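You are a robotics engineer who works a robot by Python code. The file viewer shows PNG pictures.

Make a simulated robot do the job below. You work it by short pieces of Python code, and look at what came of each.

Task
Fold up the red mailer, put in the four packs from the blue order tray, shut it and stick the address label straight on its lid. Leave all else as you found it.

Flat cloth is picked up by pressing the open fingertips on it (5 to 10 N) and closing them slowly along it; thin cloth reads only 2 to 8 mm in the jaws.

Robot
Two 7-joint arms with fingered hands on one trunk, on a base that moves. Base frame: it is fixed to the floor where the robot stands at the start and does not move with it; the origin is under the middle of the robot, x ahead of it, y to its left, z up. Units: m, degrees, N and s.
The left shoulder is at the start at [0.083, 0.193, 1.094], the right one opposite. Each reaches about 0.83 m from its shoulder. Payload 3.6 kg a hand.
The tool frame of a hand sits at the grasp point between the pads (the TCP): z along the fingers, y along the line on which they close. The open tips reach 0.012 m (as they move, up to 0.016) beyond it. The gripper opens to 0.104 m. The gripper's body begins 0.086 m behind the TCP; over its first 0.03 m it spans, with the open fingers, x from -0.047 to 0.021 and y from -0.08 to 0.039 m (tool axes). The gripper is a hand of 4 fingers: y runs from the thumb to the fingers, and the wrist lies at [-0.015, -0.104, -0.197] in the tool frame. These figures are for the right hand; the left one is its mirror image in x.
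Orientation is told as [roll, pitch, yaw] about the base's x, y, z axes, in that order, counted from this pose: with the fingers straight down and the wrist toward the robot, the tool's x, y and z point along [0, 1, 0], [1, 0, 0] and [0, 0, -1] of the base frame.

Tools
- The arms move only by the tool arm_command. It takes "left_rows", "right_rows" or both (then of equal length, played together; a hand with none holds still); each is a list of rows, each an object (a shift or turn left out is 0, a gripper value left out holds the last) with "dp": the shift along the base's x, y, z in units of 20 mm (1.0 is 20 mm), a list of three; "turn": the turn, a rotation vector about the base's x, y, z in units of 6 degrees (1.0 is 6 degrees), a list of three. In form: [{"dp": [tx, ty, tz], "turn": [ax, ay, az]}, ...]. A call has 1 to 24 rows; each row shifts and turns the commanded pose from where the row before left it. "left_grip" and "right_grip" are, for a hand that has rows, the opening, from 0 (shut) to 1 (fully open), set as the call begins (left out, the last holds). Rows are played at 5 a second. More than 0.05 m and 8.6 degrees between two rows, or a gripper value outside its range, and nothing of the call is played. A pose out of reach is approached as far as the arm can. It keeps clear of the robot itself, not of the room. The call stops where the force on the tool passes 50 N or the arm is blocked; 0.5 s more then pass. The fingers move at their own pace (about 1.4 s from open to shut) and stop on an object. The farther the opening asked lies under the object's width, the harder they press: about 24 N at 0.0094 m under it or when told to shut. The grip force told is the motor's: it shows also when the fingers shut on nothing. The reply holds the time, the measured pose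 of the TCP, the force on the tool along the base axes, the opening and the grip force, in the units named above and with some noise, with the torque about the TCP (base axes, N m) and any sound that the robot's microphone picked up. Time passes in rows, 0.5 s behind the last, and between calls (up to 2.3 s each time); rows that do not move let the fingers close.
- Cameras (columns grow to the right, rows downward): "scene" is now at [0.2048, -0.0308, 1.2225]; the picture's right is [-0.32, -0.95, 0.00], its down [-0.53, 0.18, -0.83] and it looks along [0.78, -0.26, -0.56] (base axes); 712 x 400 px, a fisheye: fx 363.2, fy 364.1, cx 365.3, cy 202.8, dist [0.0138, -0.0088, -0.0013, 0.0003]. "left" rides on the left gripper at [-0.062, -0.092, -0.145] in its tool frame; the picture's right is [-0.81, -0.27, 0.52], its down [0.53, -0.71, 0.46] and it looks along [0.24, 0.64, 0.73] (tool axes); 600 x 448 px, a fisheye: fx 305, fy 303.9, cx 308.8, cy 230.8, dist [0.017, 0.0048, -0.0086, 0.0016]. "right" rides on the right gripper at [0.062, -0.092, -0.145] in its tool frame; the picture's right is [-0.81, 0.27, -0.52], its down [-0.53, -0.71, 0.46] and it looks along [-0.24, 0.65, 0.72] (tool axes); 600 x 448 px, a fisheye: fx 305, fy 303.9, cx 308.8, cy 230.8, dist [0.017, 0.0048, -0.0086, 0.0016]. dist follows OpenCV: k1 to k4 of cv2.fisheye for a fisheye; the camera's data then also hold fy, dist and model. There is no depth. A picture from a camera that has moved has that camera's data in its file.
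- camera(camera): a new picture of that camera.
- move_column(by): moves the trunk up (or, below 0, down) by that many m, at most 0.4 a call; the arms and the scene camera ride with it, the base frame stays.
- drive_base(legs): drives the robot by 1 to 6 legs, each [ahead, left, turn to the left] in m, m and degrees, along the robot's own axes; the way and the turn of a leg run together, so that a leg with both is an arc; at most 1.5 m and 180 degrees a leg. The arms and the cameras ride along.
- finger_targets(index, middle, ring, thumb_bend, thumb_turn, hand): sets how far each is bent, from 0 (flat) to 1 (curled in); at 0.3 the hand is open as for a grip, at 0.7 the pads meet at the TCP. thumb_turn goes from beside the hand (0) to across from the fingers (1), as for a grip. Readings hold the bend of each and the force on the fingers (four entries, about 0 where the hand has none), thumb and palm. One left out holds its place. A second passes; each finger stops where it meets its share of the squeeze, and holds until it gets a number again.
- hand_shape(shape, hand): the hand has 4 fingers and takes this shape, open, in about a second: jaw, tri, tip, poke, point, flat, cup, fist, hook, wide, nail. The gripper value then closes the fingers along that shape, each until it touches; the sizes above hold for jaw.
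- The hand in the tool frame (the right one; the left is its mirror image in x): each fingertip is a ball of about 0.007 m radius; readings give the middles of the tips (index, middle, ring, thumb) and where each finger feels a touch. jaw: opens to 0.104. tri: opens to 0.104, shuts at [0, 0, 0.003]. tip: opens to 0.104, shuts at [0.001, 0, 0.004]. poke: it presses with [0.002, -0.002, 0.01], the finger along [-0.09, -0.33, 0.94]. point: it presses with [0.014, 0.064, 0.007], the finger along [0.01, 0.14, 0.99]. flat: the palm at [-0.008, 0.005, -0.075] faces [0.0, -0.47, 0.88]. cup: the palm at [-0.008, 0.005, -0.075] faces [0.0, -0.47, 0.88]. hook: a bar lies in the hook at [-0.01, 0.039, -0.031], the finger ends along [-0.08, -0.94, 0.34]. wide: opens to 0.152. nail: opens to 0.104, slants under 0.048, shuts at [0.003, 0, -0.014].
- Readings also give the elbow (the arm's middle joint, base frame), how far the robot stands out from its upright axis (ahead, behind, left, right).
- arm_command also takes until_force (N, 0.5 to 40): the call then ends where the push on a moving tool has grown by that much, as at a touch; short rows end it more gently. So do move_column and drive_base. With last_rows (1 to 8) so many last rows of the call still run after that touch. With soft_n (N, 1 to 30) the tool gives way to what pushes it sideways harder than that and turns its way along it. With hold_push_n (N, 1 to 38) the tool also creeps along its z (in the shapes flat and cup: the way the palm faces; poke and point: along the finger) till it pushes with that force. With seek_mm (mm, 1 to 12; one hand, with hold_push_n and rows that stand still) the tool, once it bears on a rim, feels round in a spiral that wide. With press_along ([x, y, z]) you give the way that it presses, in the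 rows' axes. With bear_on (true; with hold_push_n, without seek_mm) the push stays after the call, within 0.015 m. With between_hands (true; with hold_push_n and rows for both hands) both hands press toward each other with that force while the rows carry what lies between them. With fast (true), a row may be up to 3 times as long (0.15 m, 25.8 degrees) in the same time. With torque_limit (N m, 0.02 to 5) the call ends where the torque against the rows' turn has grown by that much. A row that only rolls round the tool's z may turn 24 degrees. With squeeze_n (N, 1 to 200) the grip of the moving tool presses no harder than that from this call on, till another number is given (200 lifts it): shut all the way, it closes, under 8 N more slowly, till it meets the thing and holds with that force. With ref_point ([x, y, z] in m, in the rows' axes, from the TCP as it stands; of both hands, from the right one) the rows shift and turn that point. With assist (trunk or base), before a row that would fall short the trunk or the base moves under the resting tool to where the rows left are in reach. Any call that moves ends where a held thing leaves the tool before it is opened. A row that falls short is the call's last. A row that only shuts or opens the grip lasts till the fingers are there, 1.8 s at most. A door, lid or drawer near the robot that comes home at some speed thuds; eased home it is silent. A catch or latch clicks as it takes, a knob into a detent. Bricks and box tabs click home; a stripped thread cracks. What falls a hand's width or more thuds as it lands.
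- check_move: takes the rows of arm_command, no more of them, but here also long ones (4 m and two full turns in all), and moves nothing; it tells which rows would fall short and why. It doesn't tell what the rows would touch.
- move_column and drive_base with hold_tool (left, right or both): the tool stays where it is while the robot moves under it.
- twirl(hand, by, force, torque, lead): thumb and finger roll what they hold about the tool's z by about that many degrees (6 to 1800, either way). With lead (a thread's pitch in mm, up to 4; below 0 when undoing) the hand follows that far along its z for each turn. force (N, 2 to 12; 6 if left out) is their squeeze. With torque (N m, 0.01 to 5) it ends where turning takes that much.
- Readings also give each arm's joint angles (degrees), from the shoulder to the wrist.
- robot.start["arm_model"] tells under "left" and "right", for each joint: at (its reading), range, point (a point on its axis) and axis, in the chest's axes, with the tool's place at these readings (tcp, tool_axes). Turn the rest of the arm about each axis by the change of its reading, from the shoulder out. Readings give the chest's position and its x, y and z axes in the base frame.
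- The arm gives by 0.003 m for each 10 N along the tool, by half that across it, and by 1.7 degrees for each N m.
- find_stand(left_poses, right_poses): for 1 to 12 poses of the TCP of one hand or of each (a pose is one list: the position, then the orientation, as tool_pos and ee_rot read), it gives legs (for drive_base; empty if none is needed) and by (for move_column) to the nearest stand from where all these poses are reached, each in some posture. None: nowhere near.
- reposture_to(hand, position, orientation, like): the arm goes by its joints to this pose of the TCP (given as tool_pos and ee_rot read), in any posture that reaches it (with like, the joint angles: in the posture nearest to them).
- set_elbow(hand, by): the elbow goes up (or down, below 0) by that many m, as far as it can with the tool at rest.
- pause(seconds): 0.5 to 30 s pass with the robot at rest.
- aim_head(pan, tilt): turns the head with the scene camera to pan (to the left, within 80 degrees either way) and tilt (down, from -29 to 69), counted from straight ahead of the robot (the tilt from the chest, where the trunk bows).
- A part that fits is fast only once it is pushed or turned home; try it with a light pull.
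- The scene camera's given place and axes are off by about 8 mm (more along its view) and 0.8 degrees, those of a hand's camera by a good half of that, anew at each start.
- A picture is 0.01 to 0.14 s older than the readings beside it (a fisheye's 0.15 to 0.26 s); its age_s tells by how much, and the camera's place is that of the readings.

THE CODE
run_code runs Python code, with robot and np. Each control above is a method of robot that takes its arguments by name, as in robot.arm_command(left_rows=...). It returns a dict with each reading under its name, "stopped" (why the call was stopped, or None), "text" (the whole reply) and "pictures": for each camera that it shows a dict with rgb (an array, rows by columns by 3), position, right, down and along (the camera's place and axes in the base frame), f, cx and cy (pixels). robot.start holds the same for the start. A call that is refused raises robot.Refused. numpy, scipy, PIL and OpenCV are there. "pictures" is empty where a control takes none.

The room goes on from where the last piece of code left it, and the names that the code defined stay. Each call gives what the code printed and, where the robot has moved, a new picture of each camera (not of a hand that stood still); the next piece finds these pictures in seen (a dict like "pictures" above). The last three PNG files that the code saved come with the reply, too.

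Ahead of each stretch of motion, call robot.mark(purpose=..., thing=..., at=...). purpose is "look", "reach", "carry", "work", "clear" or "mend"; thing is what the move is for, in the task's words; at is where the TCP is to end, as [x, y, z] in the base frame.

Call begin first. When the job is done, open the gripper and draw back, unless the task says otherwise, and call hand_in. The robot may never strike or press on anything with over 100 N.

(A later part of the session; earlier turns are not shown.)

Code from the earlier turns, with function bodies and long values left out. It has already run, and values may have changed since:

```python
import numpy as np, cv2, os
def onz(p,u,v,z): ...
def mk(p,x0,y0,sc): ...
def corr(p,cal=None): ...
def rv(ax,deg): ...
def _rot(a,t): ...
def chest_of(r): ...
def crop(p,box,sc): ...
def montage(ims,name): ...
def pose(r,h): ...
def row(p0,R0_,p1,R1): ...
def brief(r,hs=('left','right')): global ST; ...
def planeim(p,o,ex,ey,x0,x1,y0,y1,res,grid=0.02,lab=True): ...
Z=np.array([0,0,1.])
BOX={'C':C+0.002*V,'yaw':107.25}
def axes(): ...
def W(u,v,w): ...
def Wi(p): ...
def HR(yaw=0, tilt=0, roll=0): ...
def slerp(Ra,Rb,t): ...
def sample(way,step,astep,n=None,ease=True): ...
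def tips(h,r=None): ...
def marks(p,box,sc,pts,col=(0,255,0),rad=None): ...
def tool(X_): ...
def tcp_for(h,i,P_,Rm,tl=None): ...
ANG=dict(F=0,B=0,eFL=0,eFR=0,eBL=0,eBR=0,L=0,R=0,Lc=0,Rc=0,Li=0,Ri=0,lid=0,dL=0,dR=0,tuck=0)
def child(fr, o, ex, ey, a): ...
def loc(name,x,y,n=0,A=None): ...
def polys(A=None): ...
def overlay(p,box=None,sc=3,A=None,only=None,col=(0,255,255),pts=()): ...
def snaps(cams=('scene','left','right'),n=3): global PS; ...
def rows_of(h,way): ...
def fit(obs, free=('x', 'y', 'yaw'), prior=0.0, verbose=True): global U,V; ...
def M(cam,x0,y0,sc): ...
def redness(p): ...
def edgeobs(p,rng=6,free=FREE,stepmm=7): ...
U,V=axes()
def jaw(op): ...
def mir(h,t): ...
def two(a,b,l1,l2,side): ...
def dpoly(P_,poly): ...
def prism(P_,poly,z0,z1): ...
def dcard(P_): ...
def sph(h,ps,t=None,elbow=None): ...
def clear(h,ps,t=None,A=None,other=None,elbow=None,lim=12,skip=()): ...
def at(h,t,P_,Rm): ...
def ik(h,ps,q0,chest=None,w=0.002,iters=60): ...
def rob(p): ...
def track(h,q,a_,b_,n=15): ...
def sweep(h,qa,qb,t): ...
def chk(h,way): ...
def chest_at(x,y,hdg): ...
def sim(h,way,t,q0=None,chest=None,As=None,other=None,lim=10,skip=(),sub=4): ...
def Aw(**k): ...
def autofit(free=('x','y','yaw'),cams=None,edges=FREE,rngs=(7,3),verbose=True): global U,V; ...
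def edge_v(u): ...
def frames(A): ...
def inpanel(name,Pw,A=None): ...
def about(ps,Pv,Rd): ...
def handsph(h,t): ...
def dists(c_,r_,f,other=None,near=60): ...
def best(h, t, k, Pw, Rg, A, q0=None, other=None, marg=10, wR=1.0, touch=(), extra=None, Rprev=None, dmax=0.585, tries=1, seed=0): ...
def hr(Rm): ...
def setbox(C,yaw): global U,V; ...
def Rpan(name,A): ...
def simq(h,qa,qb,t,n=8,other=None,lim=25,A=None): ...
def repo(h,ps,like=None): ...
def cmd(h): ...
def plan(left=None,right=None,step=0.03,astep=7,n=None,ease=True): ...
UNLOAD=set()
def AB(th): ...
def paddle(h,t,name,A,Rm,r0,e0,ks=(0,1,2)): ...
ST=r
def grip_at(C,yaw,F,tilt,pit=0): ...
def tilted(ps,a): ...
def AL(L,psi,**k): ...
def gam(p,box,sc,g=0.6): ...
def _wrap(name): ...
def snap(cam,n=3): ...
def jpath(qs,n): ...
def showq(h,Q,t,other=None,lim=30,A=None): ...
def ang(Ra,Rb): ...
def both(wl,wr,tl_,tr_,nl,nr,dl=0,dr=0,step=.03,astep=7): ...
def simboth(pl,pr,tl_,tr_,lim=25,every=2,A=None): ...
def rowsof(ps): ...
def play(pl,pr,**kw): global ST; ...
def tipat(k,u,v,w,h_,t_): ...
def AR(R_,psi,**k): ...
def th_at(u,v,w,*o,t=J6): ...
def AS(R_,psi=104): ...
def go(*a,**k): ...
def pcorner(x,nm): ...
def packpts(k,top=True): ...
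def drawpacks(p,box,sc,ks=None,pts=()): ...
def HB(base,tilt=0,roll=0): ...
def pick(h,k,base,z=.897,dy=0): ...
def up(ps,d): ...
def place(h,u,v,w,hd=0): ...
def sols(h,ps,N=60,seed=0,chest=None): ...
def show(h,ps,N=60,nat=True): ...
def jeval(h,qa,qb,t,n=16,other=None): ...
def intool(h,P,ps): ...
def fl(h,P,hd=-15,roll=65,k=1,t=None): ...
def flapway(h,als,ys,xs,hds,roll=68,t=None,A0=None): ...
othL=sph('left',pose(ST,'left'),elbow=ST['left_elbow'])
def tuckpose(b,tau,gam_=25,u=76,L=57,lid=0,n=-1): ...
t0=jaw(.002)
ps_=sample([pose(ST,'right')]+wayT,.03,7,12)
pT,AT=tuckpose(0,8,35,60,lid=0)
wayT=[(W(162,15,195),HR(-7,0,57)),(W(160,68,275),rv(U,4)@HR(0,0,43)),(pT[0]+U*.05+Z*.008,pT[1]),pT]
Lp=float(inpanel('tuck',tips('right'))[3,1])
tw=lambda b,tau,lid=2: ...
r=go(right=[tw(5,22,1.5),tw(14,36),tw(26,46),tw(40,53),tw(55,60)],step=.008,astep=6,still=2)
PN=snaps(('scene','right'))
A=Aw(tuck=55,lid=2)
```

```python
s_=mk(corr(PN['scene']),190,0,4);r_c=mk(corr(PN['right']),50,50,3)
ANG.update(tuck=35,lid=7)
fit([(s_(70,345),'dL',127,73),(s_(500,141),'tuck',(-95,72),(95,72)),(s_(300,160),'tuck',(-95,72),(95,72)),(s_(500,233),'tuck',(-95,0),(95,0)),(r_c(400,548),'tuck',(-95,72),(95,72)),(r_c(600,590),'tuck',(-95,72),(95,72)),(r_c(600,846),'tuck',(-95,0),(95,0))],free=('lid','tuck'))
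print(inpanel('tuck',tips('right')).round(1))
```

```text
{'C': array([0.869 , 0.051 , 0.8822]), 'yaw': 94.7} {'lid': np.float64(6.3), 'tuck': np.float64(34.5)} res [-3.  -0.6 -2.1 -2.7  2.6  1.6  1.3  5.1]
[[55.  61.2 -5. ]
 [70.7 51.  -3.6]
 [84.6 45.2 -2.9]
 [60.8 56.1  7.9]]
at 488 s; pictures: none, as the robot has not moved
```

```python
tw=lambda b,tau,lid=2:tuckpose(b,tau,35,59,L=56,lid=lid)[0]
wayC=[tw(66,67),tw(78,75),tw(90,83),tw(104,91)]
q=sim('right',wayC,t0,As=[Aw(tuck=b,lid=2) for b in (66,78,90,104)],other=othL,lim=30,skip=('tuck',))
UNLOAD.add('right')
r=go(right=wayC,step=.008,astep=6,still=2);print(r['left_force'])
PN=snaps(('scene','right'))
A=Aw(tuck=102,lid=2)
overlay(PN['right'],(0,50,450,448),3,A=A,pts=list(tips('right'))).save('a.png')
overlay(PN['scene'],(190,0,470,250),4,A=A,pts=list(tips('right'))).save('b.png')
print(inpanel('tuck',tips('right'),A).round(1))
```

```text
0 [ 31  24 -23 108   3  -6  41] err 0 d 0.402 [ 1.22 -0.32  1.02] {}
1 [ 28  20 -21 102  -1   7  37] err 0 d 0.422 [ 1.2  -0.34  1.01] {}
2 [ 27  17 -20  95  -4  21  33] err 0 d 0.448 [ 1.19 -0.34  1.  ] {'th-dR': 28}
3 [ 28  14 -19  85  -5  36  29] err 0 d 0.482 [ 1.17 -0.34  1.  ] {'t2-dR': 25, 'f2-dR': 27, 'th-dR': 23}
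t 490.1 stopped None
right [0.9285, 0.075, 1.1143] [-140.1, -88.8, -90.7] F [-3.1, -2.1, 6.7] T [0.22, -0.21, -0.08] w 0.0 24.3 jaw ff [12.0, 7.2, 9.9, 0.0, 21.7, 0.0]
   q [27.5, 13.2, -17.7, 86.4, -7.1, 35.0, 29.9] elbow [1.166, -0.3401, 1.0004]
  >> left_touch: [[-0.006, 0.0355, 0.0039], [0.0106, 0.0347, 0.0037], [0.0273, 0.0358, 0.0013], [0.0004, -0.0346, 0.0024]]
  >> right_touch: [[0.0048, -0.0024, 0.0034], [-0.0125, 0.0, 0.0047], [-0.0288, 0.0013, 0.0024], [-0.0014, -0.0049, 0.0018]]
  >> right joints allow a turn about the tool's z of: [40.0, -210.0]
  >> stops so far: 1
[1.2, 0.5, 15.6]
[[54.  57.  -6.8]
 [68.8 46.2 -6.2]
 [84.5 39.4 -5.2]
 [60.1 55.9  5. ]]
at 490 s; pictures: scene, right, a.png, b.png
```

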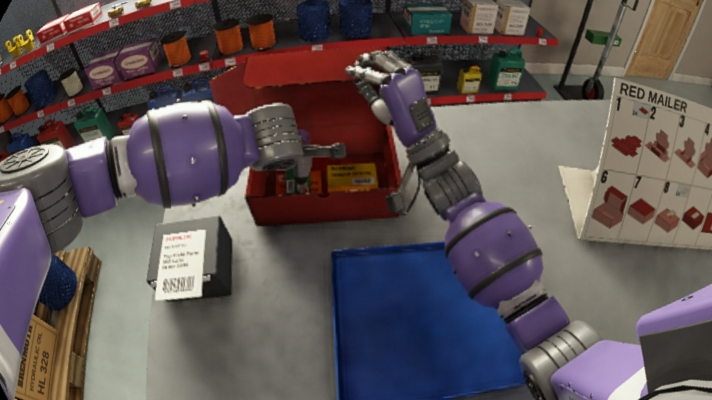

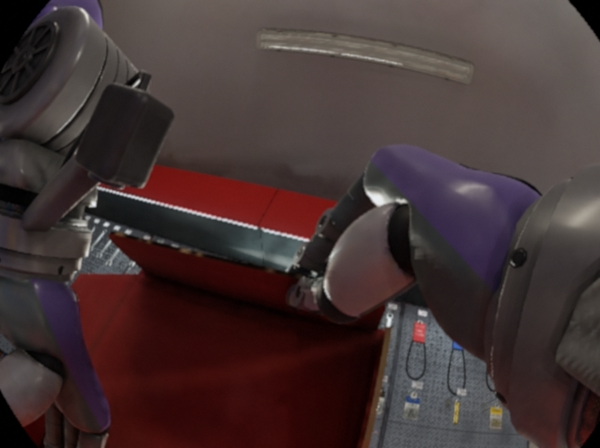

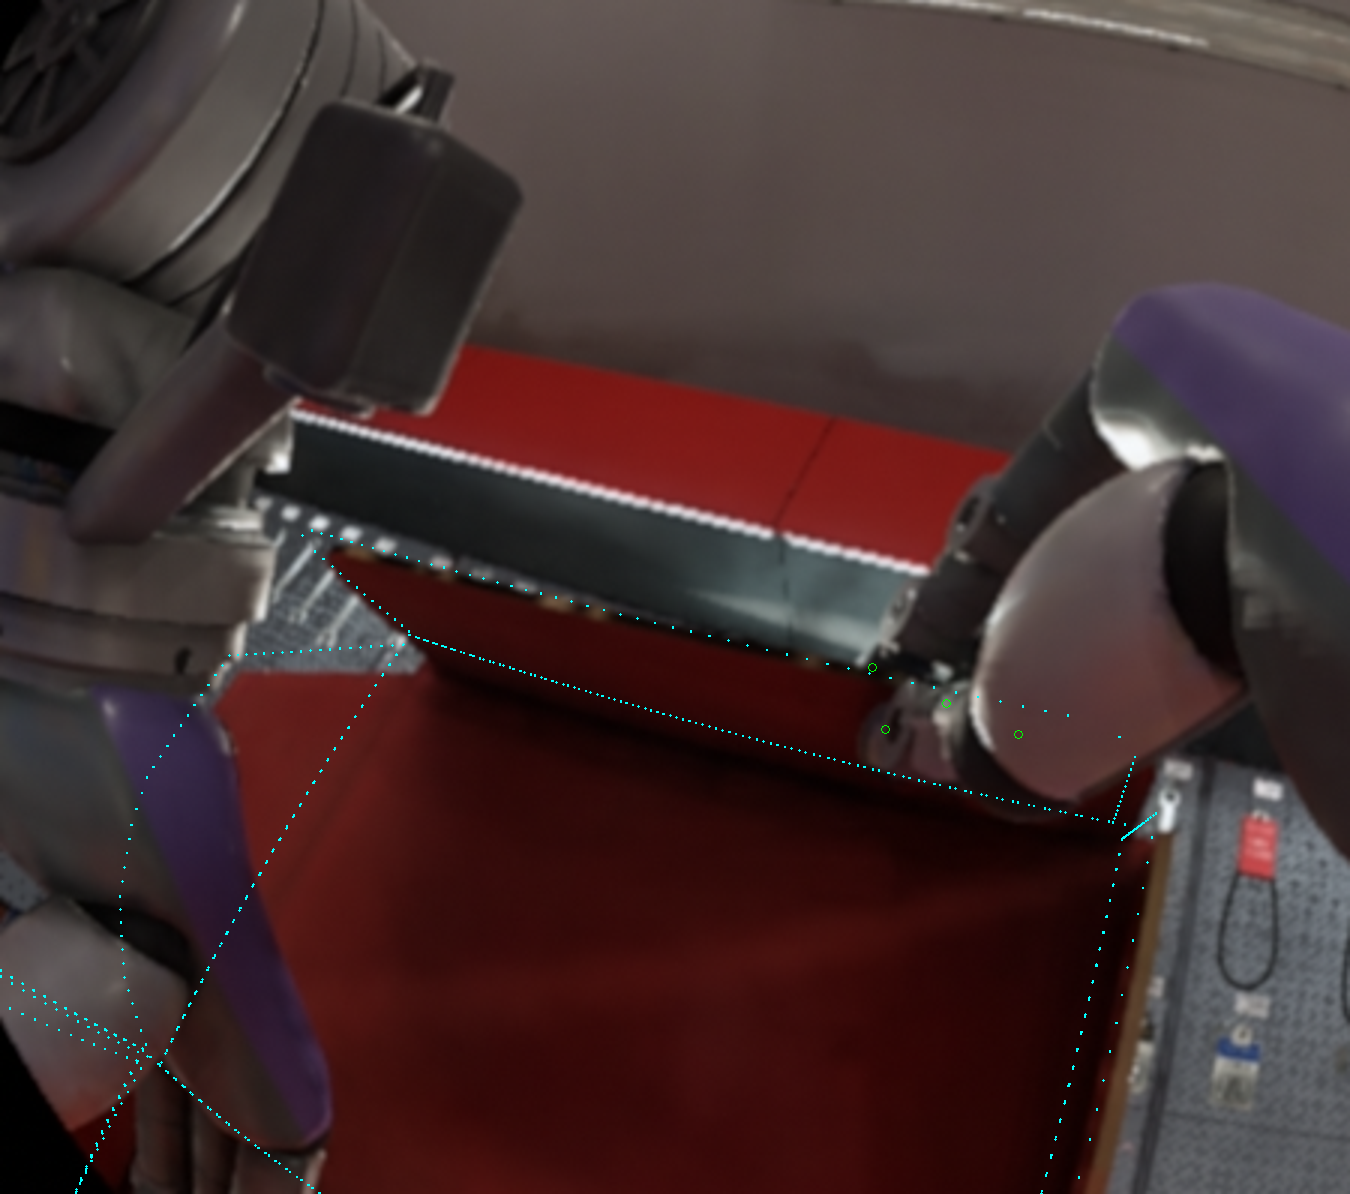

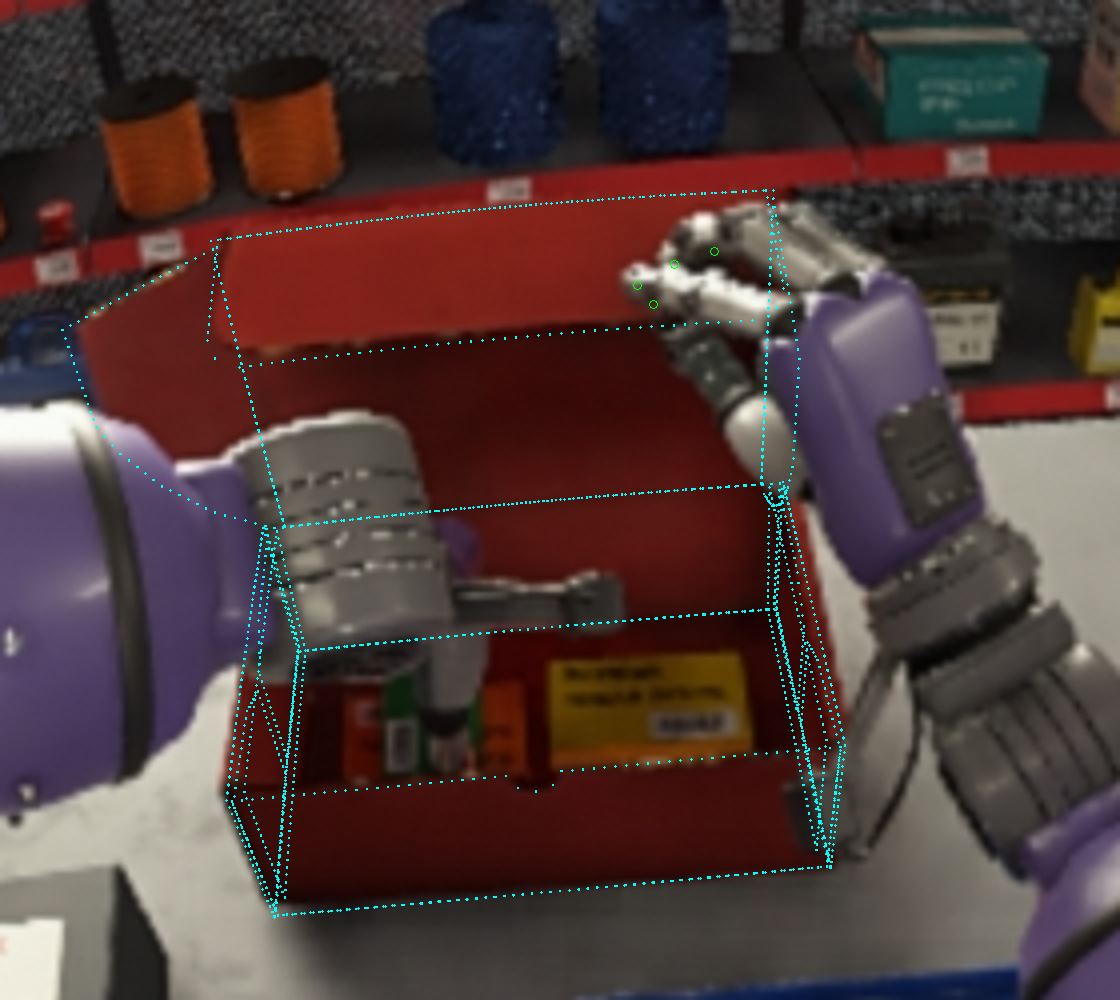

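```python
s_=mk(corr(PN['scene']),190,0,4)
ANG.update(tuck=100,lid=2)
fit([(s_(76,326),'dL',127,73),(s_(500,321),'tuck',(-95,72),(95,72)),(s_(300,343),'tuck',(-95,72),(95,72)),(s_(500,203),'tuck',(-95,0),(95,0))],free=('lid','tuck'))
print(inpanel('tuck',tips('right')).round(1))
r=go(right=[about(pose(ST,'right'),W(*loc('tuck',0,0)),rv(U,5))],step=.004,astep=3,still=1)
PN2=snaps(('scene',))
overlay(PN2['scene'],(190,0,470,150),4,A=Aw(tuck=ANG['tuck']+5)).save('b.png')
Ar=Aw(tuck=58,lid=0)
t20=jaw(.022)
def tfing(b,tau,t=t20):
    A=Aw(tuck=b,lid=1);return at('right',t[0],W(*loc('tuck',54,57,-8.5,A)),rv(U,tau)@HR(0,0,35))
rel=[tfing(88,82),tfing(70,70),tfing(52,58)]
hold=(W(49,0,38)-HR(0)@np.array([-.002,0,0]),HR(0))
wr=[(rel[-1][0]-rel[-1][1][:,2]*.05,rel[-1][1]),(W(85,-55,215),rv(U,28)@HR(0,0,18)),(W(54,-28,135),HR(0,6)),(W(51,-4,80),HR(0)),up(hold,.012)]
q=sim('right',rel+wr+[hold],t20,As=[Aw(tuck=88),Aw(tuck=70)]+[Ar]*7,other=othL,lim=22)
```

```text
{'C': array([0.869 , 0.051 , 0.8822]), 'yaw': 94.7} {'lid': np.float64(0.4), 'tuck': np.float64(99.6)} res [-3.  -0.3 -0.1  0.1  0.3]
[[54.  61.9 -3.5]
 [68.8 51.  -3.6]
 [84.5 44.2 -3.1]
 [60.1 60.   8.3]]
t 491.2 stopped None
right [0.928, 0.075, 1.108] [-145.0, -84.0, -86.1] F [-1.9, -1.3, 5.6] T [0.28, -0.17, -0.12] w 0.0 24.2 jaw ff [11.2, 7.5, 9.5, 0.0, 21.7, 0.0]
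   q [29.1, 11.5, -17.1, 80.3, -7.7, 43.4, 27.1] elbow [1.156, -0.3297, 1.0026]
  >> left_touch: [[-0.006, 0.036, 0.0042], [0.0107, 0.0351, 0.0025], [0.0281, 0.0349, 0.001], [0.0001, -0.0345, 0.0031]]
  >> right_touch: [[0.0031, -0.0019, 0.0045], [-0.0128, 0.0002, 0.0051], [-0.0285, 0.0014, 0.0019], [-0.0015, -0.0045, 0.0014]]
  >> right joints allow a turn about the tool's z of: [40.0, -190.0]
  >> stops so far: 1
0 [ 27  16 -19  94  -6  21  35] err 0 d 0.453 [ 1.18 -0.34  1.  ] {'t2-tuck': -3, 'f1-tuck': 4, 'f2-tuck': 4, 'f0-tuck': 6, 't3-tuck': 21, 't1-tuck': -3, 't0-tuck': -1}
1 [ 29  22 -23 104  -2   0  42] err 0 d 0.415 [ 1.21 -0.33  1.02] {'t2-tuck': -2, 'f1-tuck': 4, 'f2-tuck': 5, 'f0-tuck': 4, 't3-tuck': 22, 't1-tuck': -2, 't0-tuck': -2}
2 [ 36  28 -27 110   6 -18  47] err 0 d 0.393 [ 1.24 -0.3   1.04] {'t2-tuck': 3, 'f1-tuck': 9, 'f2-tuck': 10, 'f0-tuck': 9, 'th-tuck': 21, 't3-tuck': 17, 't1-tuck': 3, 't0-tuck': 3}
3 [ 31  35 -23 120   9 -22  50] err 0 d 0.352 [ 1.27 -0.32  1.05] {'t2-tuck': 13, 'f1-tuck': 22, 't1-tuck': 12, 't0-tuck': 22}
4 [ 37  31 -30 132  10 -72  51] err 0 d 0.301 [ 1.25 -0.3   1.05] {}
5 [ 52  17 -43 108  10 -94  46] err 0 d 0.401 [ 1.17 -0.23  1.07] {'f2-dR': 21, 'palm-dR': 22, 'cam-hand': 12, 'th-hand': 1}
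6 [ 53  14 -43  94  12 -87  44] err 0 d 0.453 [ 1.15 -0.23  1.07] {'palm-dR': 17, 'cam-hand': -31, 'neck-hand': 8}
7 [ 51  14 -44  90  10 -82  44] err 0 d 0.467 [ 1.15 -0.24  1.06] {'palm-dR': 21, 'cam-hand': -36, 'neck-hand': -7, 'wrist-hand': 2}
8 [ 51  14 -45  88  10 -80  45] err 0 d 0.472 [ 1.15 -0.24  1.06] {'palm-dR': 22, 'cam-hand': -30, 'arm-hand': 18, 'neck-hand': -14, 'wrist-hand': -8}
at 491 s; pictures: scene, right, b.png
```

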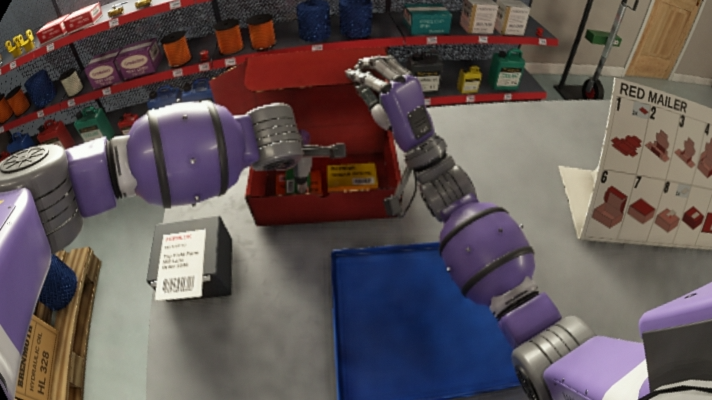

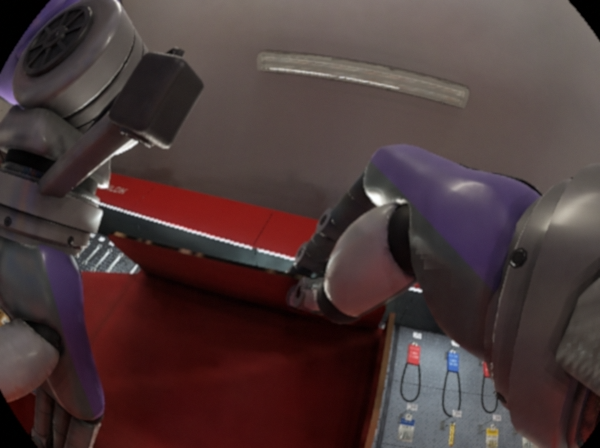

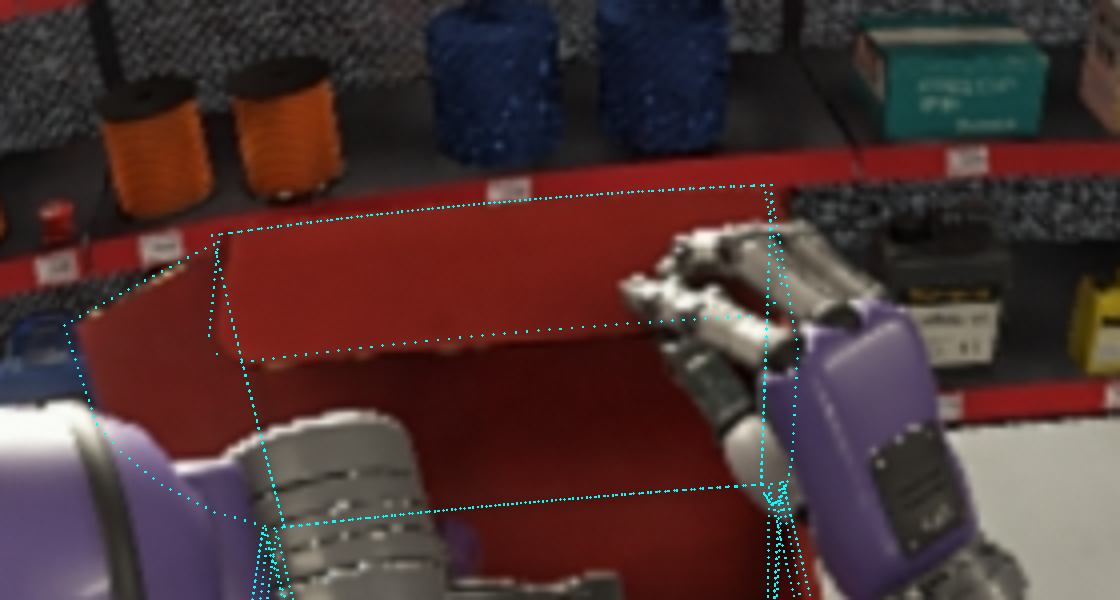

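```python
t35=jaw(.035)
rel=[tfing(92,84,t35),tfing(73,72,t35),tfing(54,60,t35)]
wd=(rel[-1][0]-rel[-1][1][:,2]*.05,rel[-1][1])
q=sim('right',rel+[wd],t35,As=[Aw(tuck=92),Aw(tuck=73)]+[Aw(tuck=64)]*2,other=othL,lim=22)
robot.mark(purpose='clear',thing='tuck flap',at=[float(x) for x in wd[0]])
UNLOAD.add('right')
r=go(right=rel+[wd],step=.014,astep=7,right_grip=.34)
PO=snaps()
A=Aw(tuck=62,lid=0)
overlay(PO['right'],(0,100,450,448),3,A=A).save('a.png')
overlay(PO['scene'],(190,0,470,250),4,A=A).save('b.png')
```

```text
0 [ 27  15 -19  90  -6  26  34] err 0 d 0.464 [ 1.18 -0.34  1.  ] {'t2-tuck': -4, 'f1-tuck': 4, 'f2-tuck': 3, 'f0-tuck': 5, 't1-tuck': -3, 't0-tuck': -1}
1 [ 27  21 -22 102  -3   5  40] err 0 d 0.422 [ 1.21 -0.34  1.01] {'t2-tuck': -2, 'f1-tuck': 4, 'f2-tuck': 4, 'f0-tuck': 4, 't1-tuck': -2, 't0-tuck': -2}
2 [ 33  27 -26 109   4 -15  46] err 0 d 0.395 [ 1.23 -0.31  1.03] {'t2-tuck': 6, 'f1-tuck': 13, 'f2-tuck': 13, 'f0-tuck': 14, 't1-tuck': 7, 't0-tuck': 8}
3 [ 28  33 -22 119   6 -18  48] err 0 d 0.354 [ 1.27 -0.33  1.04] {'t2-tuck': 16, 't1-tuck': 15}
t 494.6 stopped None
right [0.9593, 0.0492, 1.161] [35.0, -59.8, 94.8] F [-0.9, -0.6, -0.1] T [0.02, 0.0, 0.0] w 0.0366 0.1 jaw ff [0.0, 0.1, 0.1, 0.0, 0.1, 0.0]
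   q [28.4, 33.1, -21.6, 119.3, 7.0, -18.1, 47.8] elbow [1.2665, -0.3341, 1.0399]
  >> left_touch: [[-0.0059, 0.0361, 0.0038], [0.011, 0.0352, 0.0037], [0.0279, 0.0353, 0.0012], [0.0002, -0.0351, 0.0032]]
  >> right joints allow a turn about the tool's z of: [70.0, -290.0]
  >> stops so far: 1
at 495 s; pictures: scene, right, a.png, b.png
```

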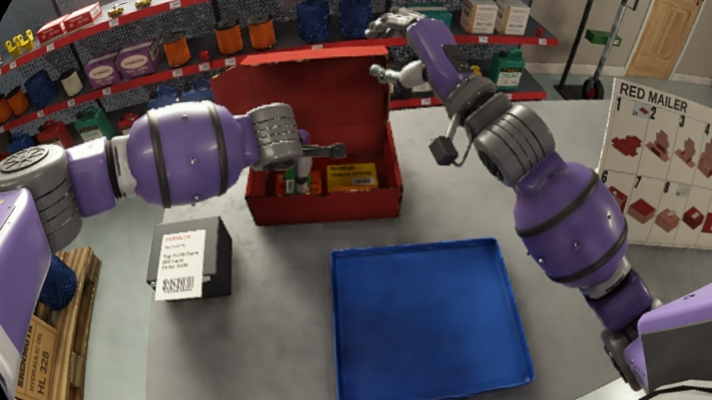

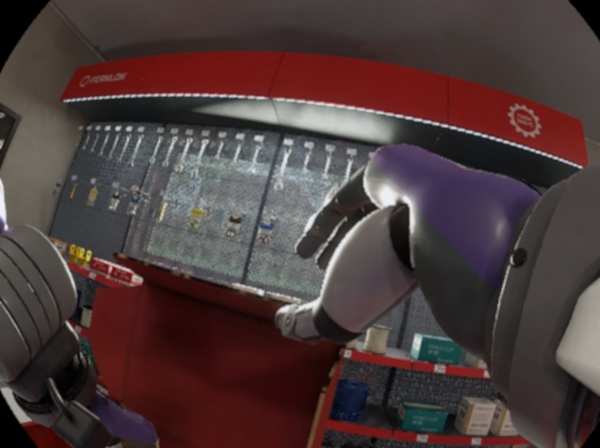

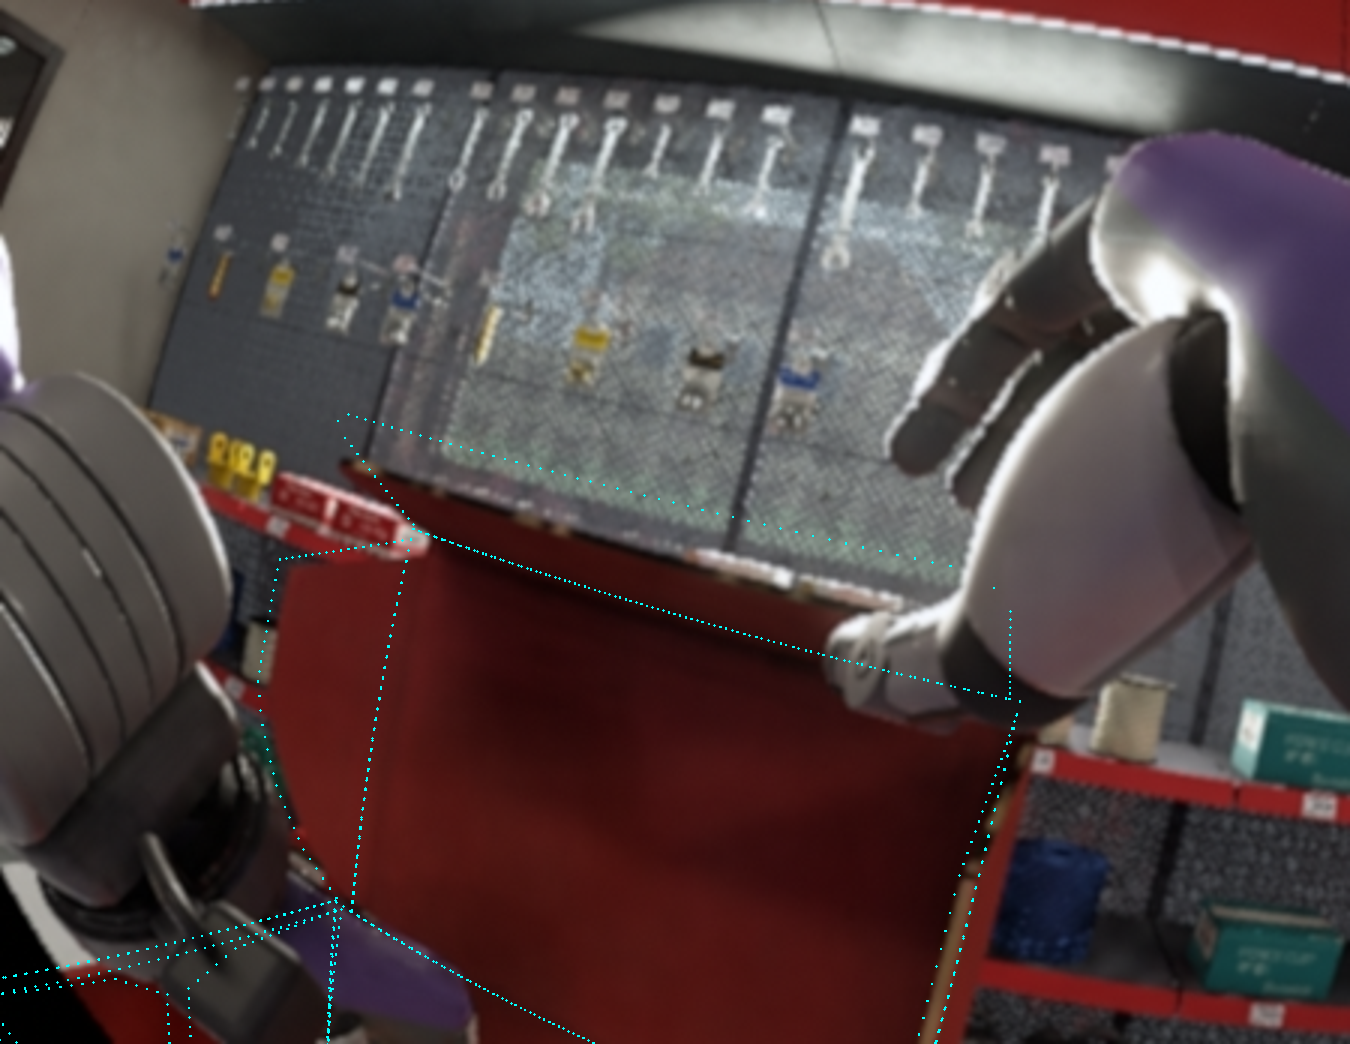

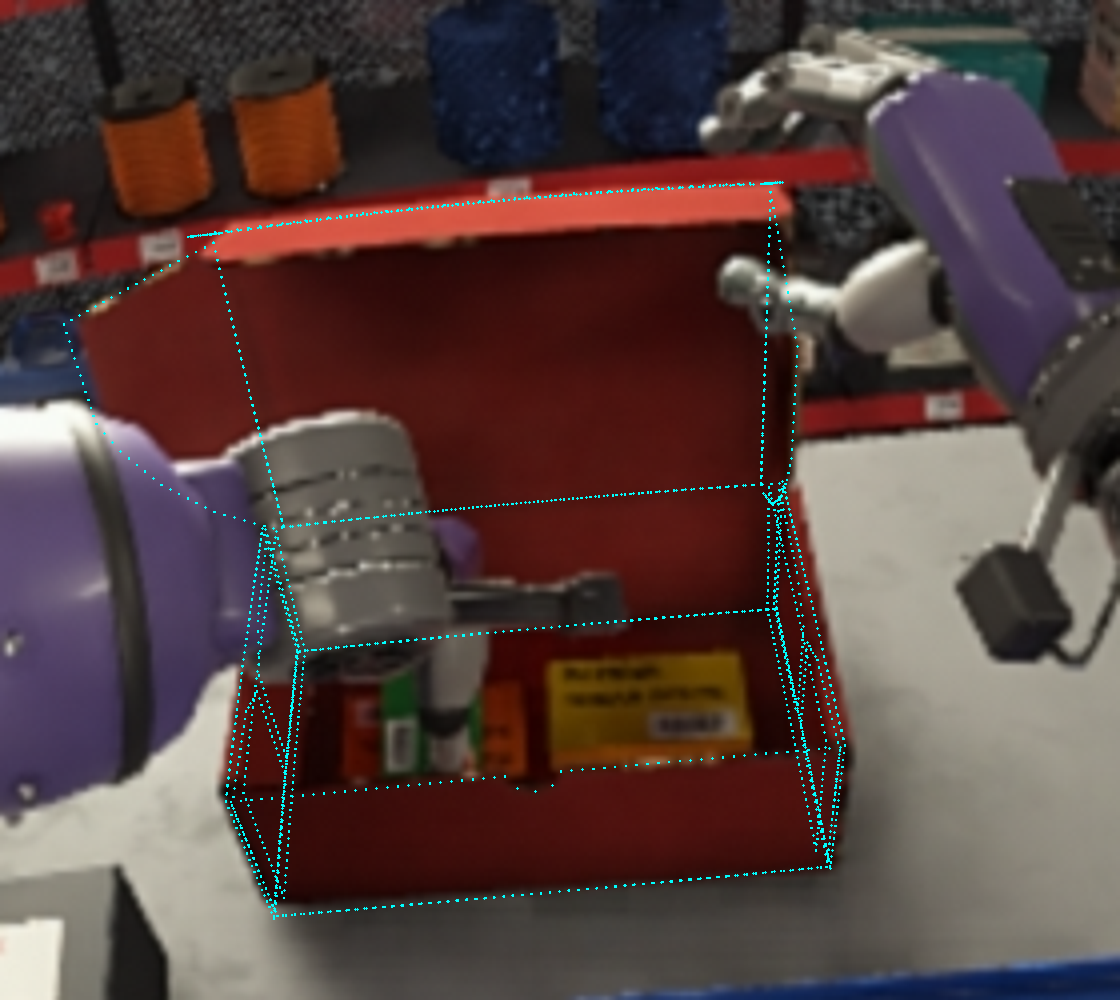

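```python
gam(PO['scene'],(230,110,420,240),6,.6).save('a.png')
gam(PO['left'],(0,0,600,448),2,.6).save('b.png')
```

```text
at 495 s; pictures: a.png, b.png
```

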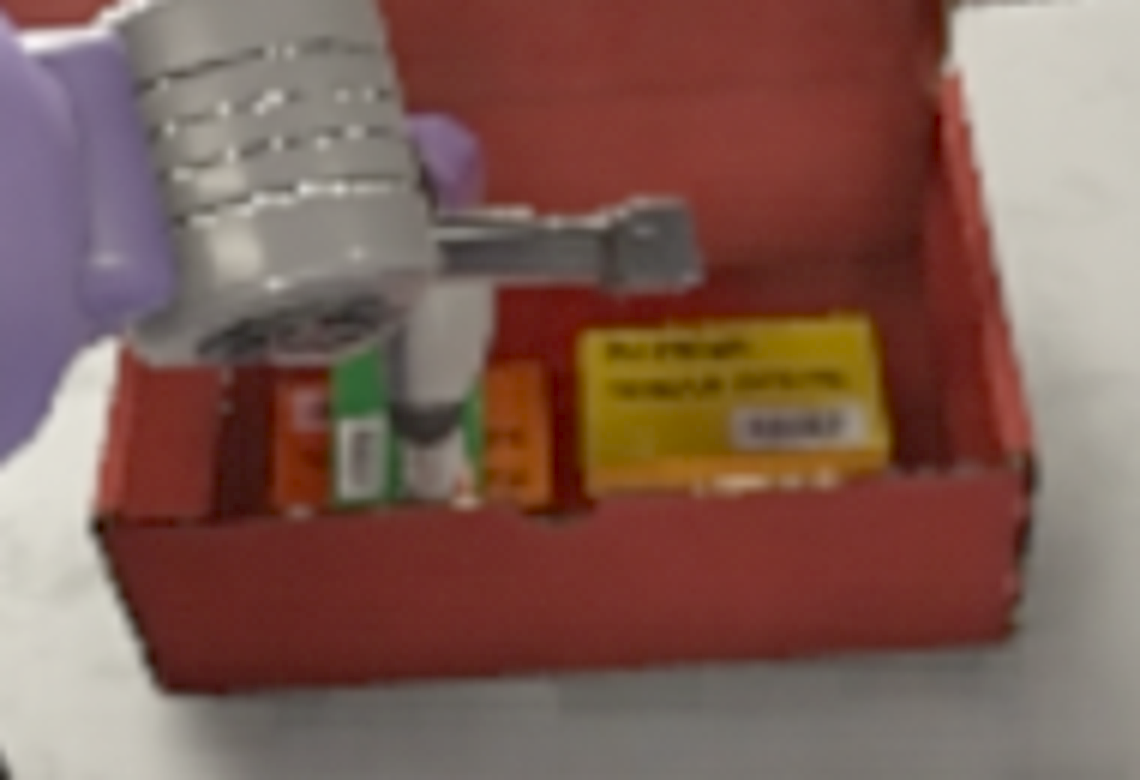

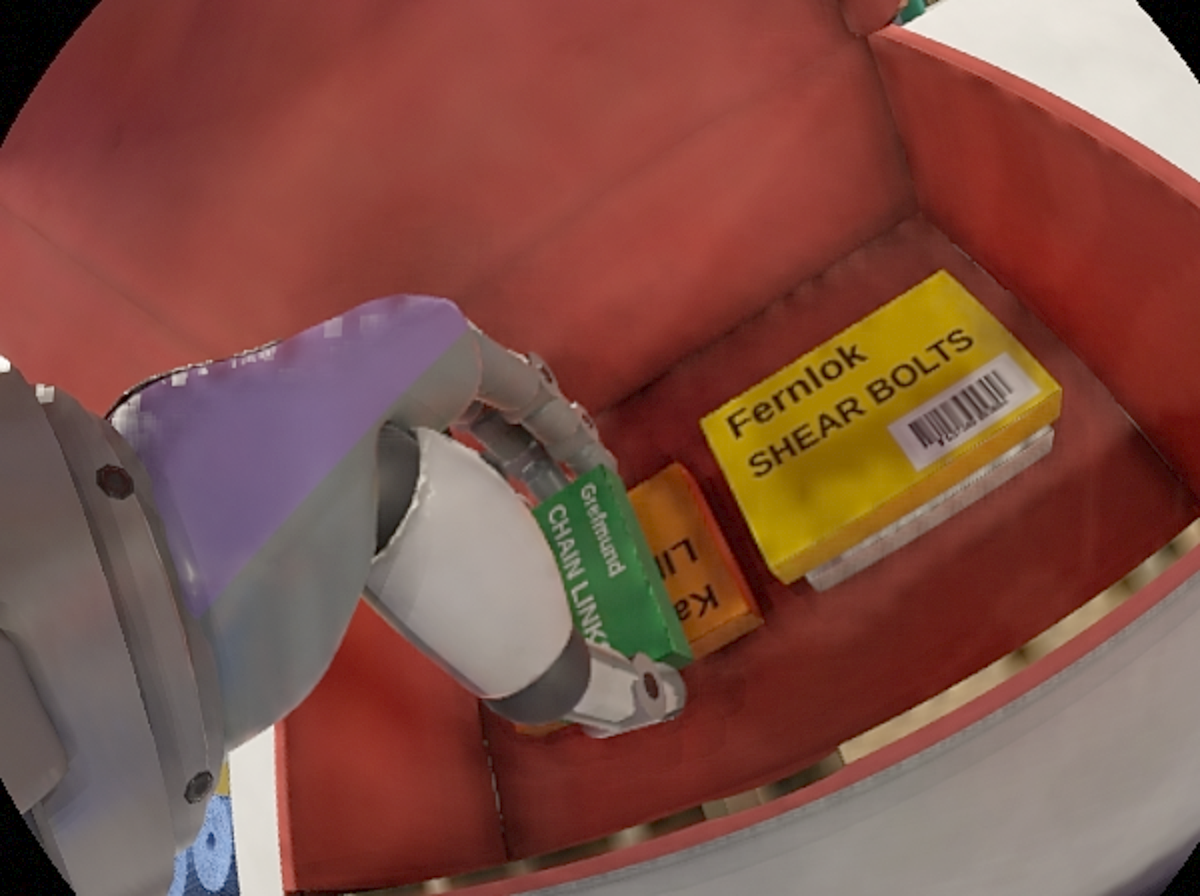

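```python
s6=mk(corr(PO['scene']),230,110,6);l2=mk(corr(PO['left']),0,0,2);s_=mk(corr(PO['scene']),190,0,4)
for nm,o,z in (('FLtop',s6(96,520),.8822+.083),('FRtop',s6(1035,458),.8822+.083),('FLbot',s6(160,694),.8802),('FRbot',s6(1012,638),.8802),('notch',s6(556,520),.8822+.072),('BRtop',s6(955,72),.8822+.085),
               ('L:BR floor',l2(918,212),.8822),('L:R floor',l2(1170,470),.8822),('L:B floor',l2(620,402),.8822),('L:L floor',l2(497,810),.8822),('L:FL floor',l2(506,860),.8822),('yel',l2(701,418),.8822+.027),('yel',l2(945,268),.8822+.027),('yel',l2(1060,388),.8822+.027),('yel',l2(773,567),.8822+.027)):
    print(nm,Wi(onz(*o,z)).round(1))
ANG.update(tuck=70,lid=0)
fit([(s_(76,320),'dL',127,73),(s_(500,236),'tuck',(-95,72),(95,72)),(s_(300,257),'tuck',(-95,72),(95,72)),(s_(500,199),'tuck',(-95,0),(95,0))],free=('lid','tuck'))
```

```text
FLtop [-124.9  -75.    83. ]
FRtop [125.7 -82.7  83. ]
FLbot [-127.8  -72.5   -2. ]
FRbot [126.2 -79.9  -2. ]
notch [ -1.6 -80.5  72. ]
BRtop [129.   74.6  85. ]
L:BR floor [123.1  80.3   0. ]
L:R floor [117.4 -55.7   0. ]
L:B floor [-20.   84.1   0. ]
L:L floor [-117.8  -44.9    0. ]
L:FL floor [-119.1  -63.2    0. ]
yel [ 8.8 30.6 27. ]
yel [97.4 26.9 27. ]
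yel [ 94.8 -26.5  27. ]
yel [  7.  -23.8  27. ]
{'C': array([0.869 , 0.051 , 0.8822]), 'yaw': 94.7} {'lid': np.float64(-1.4), 'tuck': np.float64(75.3)} res [-2.8  0.1  0.1 -0.1  0.7]
at 495 s; pictures: none, as the robot has not moved
```

```python
BOX['C']=np.array([.8694,.0535,.8822]);BOX['yaw']=93.3;U,V=axes();ANG.update(tuck=74,lid=0,dR=90,dL=0)
t82=jaw(.082)
pH=pose(ST,'left')
fwl,fAl=flapway('left',[0,15,30,45,60,75,90,103,116,131],[56,55,54,53,52,52,53,53,54,55],[52,52,52,52,52,53,54,56,57,58],[-12,-12,-12,-12,-12,-13,-14,-16,-19,-22],t=t82)
prel=[fl('left',(214,80,138),-13,67,t=t82),fl('left',(205,104,136),-12,68,t=t82),(fwl[0][0]+V*.011,fwl[0][1])]
wl=[(pH[0]+[0,-.002,.03],pH[1]),(W(-42,-14,112),HR(0)),(W(-100,-22,148),HR(4,0,-20)),fl('left',(208,50,145),-15,64,t=t82)]+prel
hold=(W(52,0,38.5)-HR(0)@np.array([-.002,0,0]),HR(0))
wr=[(W(92,-50,220),rv(U,32)@HR(0,0,20)),(W(57,-30,140),HR(0,8)),(W(54,-5,82),HR(0)),up(hold,.012)]
pl,pr=both(wl,wr,0,0,19,15,dl=0,dr=4)
simboth(pl,pr,t82,jaw(.03),lim=20)
print(chk('left',wl+fwl));print(chk('right',wr+[hold]))
othR=sph('right',hold,t20,elbow=[1.15,-.24,1.06])
q=sim('left',wl[2:]+fwl,t82,As=[ANG]*(len(wl)-2)+fAl,other=othR,lim=30,skip=('dL',))
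```

```text
0 [ 85  24 -98  86  35 -61  80] [ 28  33 -21 119   7 -18  48] 0 0 {'t2-base': 18, 't3-base': 15, 't1-base': 14, 't0-base': 15, 'th-F': 15, 'f1-B': 17, 'f2-B': 14, 'f0-B': 15, 'f2-lid': 20, 't3-table': 17, 't1-table': 16, 't0-table': 17} | R {}
2 [ 88  26 -97  91  39 -65  79] [ 28  33 -21 119   7 -18  48] 0 0 {'th-F': 18, 'f2-lid': 17, 'f0-lid': 19} | R {}
4 [ 93  30 -95  98  44 -69  76] [ 28  33 -21 119   7 -18  48] 0 0 {} | R {}
6 [ 92  41 -91 104  48 -60  77] [ 28  33 -22 125   7 -32  48] 0 0 {} | R {'t2-tuck': 11, 'f1-tuck': 18, 'f2-tuck': 19, 't1-tuck': 9, 't0-tuck': 19}
8 [ 89  51 -87 106  53 -48  77] [ 29  32 -24 130   7 -51  49] 0 0 {} | R {}
10 [ 84  57 -85 104  57 -34  76] [ 33  29 -27 132   7 -69  49] 0 0 {} | R {}
12 [ 81  61 -85 100  68 -20  71] [ 41  24 -33 125   6 -82  47] 0 0 {} | R {'f2-dR': 9}
14 [ 75  63 -83  94 109  -9  35] [ 47  18 -38 115   5 -92  45] 0 0 {} | R {'f2-dR': 11}
16 [ 56  54 -55  79 130 -23   7] [ 50  14 -40 103   7 -92  43] 0 0 {'t0-dL': 15} | R {'f2-dR': 18, 'palm-dR': 14}
18 [ 59  47 -55  73 128 -24   6] [ 50  12 -40  92   8 -85  42] 0 0 {'t2-dL': 19, 'f1-dL': 15, 'f0-dL': 13, 't1-dL': 12, 't0-dL': 13} | R {'palm-dR': 16}
19 [ 60  47 -57  75 127 -22   8] [ 49  12 -41  90   8 -83  43] 0 0 {'t2-dL': 12, 'f1-dL': 11, 'f2-dL': 16, 'f0-dL': 12, 't1-dL': 11, 't0-dL': 12} | R {'palm-dR': 18}
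every row is in reach
right hand would fall short: row 4, 5 (row 4: the arm would meet the other arm; short by 0.032 m and 0.0 degrees; the last pose is in reach with the trunk moved by -0.05 m; with assist the robot looks for a place from which the rows are in reach)
0 [ 91  49 -89 106  52 -52  77] err 0 d 0.409 [ 0.5  -0.29  1.24] {'palm-tuck': 29}
1 [ 61  62 -66  91 122 -12  19] err 0 d 0.462 [ 0.46 -0.38  1.19] {}
2 [ 56  53 -54  78 130 -24   6] err 0 d 0.504 [ 0.48 -0.36  1.15] {}
3 [ 59  47 -53  70 131 -28   2] err 0 d 0.526 [ 0.5  -0.34  1.14] {}
4 [ 60  47 -57  75 127 -22   8] err 0 d 0.513 [ 0.5  -0.33  1.14] {}
5 [ 59  49 -58  78 127 -20   9] err 0 d 0.503 [ 0.5  -0.34  1.15] {}
6 [ 58  52 -59  82 127 -18  10] err 0 d 0.491 [ 0.49 -0.35  1.15] {}
7 [ 57  54 -60  86 126 -15  12] err 0 d 0.479 [ 0.48 -0.36  1.15] {}
8 [ 57  56 -62  90 125 -13  14] err 0 d 0.468 [ 0.48 -0.37  1.16] {}
9 [ 58  57 -65  93 124 -10  16] err 0 d 0.457 [ 0.47 -0.37  1.16] {}
10 [ 64  59 -74  97 122  -3  22] err 0 d 0.443 [ 0.47 -0.37  1.18] {}
11 [ 74  59 -89 100 125   5  24] err 0 d 0.431 [ 0.46 -0.35  1.2 ] {}
12 [  83   58 -101  103  133   13   19] err 0 d 0.420 [ 0.47 -0.34  1.22] {}
13 [  88   56 -108  106  142   22   14] err 0 d 0.409 [ 0.47 -0.32  1.23] {}
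14 [  90   52 -111  107  149   29   10] err 0 d 0.404 [ 0.48 -0.31  1.23] {}
at 495 s; pictures: scene
```

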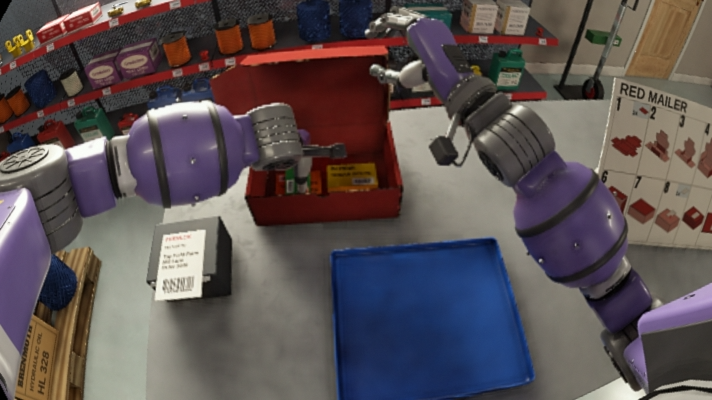

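```python
wr=[(W(92,-66,228),rv(U,34)@HR(0,0,21)),(W(56,-40,140),HR(0,8)),(W(52,-6,82),HR(0)),up(hold,.012)]
robot.mark(purpose='clear',thing='green pack',at=[float(x) for x in wl[1][0]])
r=robot.arm_command(left_rows=[{'dp':[0,0,.2]}],left_grip=.78);brief(r,['left'])
pH=pose(ST,'left');wl[0]=(pH[0]+[0,-.002,.03],pH[1])
robot.mark(purpose='reach',thing='left dust flap of the red mailer',at=[float(x) for x in fwl[0][0]])
pl,pr=both(wl,wr,0,0,21,15,dl=0,dr=5)
r=play(pl,pr,right_grip=.2)
PP=snaps()
overlay(PP['left'],(150,80,600,448),3,pts=list(tips('left'))).save('a.png')
overlay(PP['scene'],(130,0,470,250),4).save('b.png')
```

```text
t 495.3 stopped None
left [0.8286, 0.0486, 0.9034] [0.0, 0.1, 94.7] F [0.2, 0.2, -0.1] T [0.01, -0.02, 0.02] w 0.0688 0.0 jaw ff [0.1, 0.0, 0.0, 0.0, 0.0, 0.0]
   q [84.4, 24.4, -98.5, 86.2, 35.4, -61.2, 79.6] elbow [0.6003, -0.219, 1.1916]
  >> left joints allow a turn about the tool's z of: [40.0, -80.0]
  >> stops so far: 1
t 500.8 stopped None
left [0.7097, 0.0991, 1.028] [-68.3, -0.3, 105.7] F [0.3, -0.1, 0.5] T [-0.02, 0.01, 0.02] w 0.0803 0.2 jaw ff [0.1, 0.0, 0.0, 0.1, 0.1, 0.0]
   q [58.2, 46.4, -54.9, 75.2, 124.0, -21.7, 9.9] elbow [0.5058, -0.3335, 1.1397]
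right [0.9206, 0.0524, 0.9333] [0.1, 0.1, 93.2] F [-0.1, -0.1, 0.3] T [0.02, -0.02, 0.03] w 0.0207 0.1 jaw ff [0.1, 0.0, 0.1, 0.0, 0.0, 0.0]
   q [48.2, 11.4, -39.7, 90.9, 6.7, -83.7, 41.7] elbow [1.1388, -0.244, 1.0532]
  >> left joints allow a turn about the tool's z of: [50.0, -110.0]
  >> right joints allow a turn about the tool's z of: [90.0, -110.0]
  >> stops so far: 1
at 501 s; pictures: scene, right, left, a.png, b.png
```

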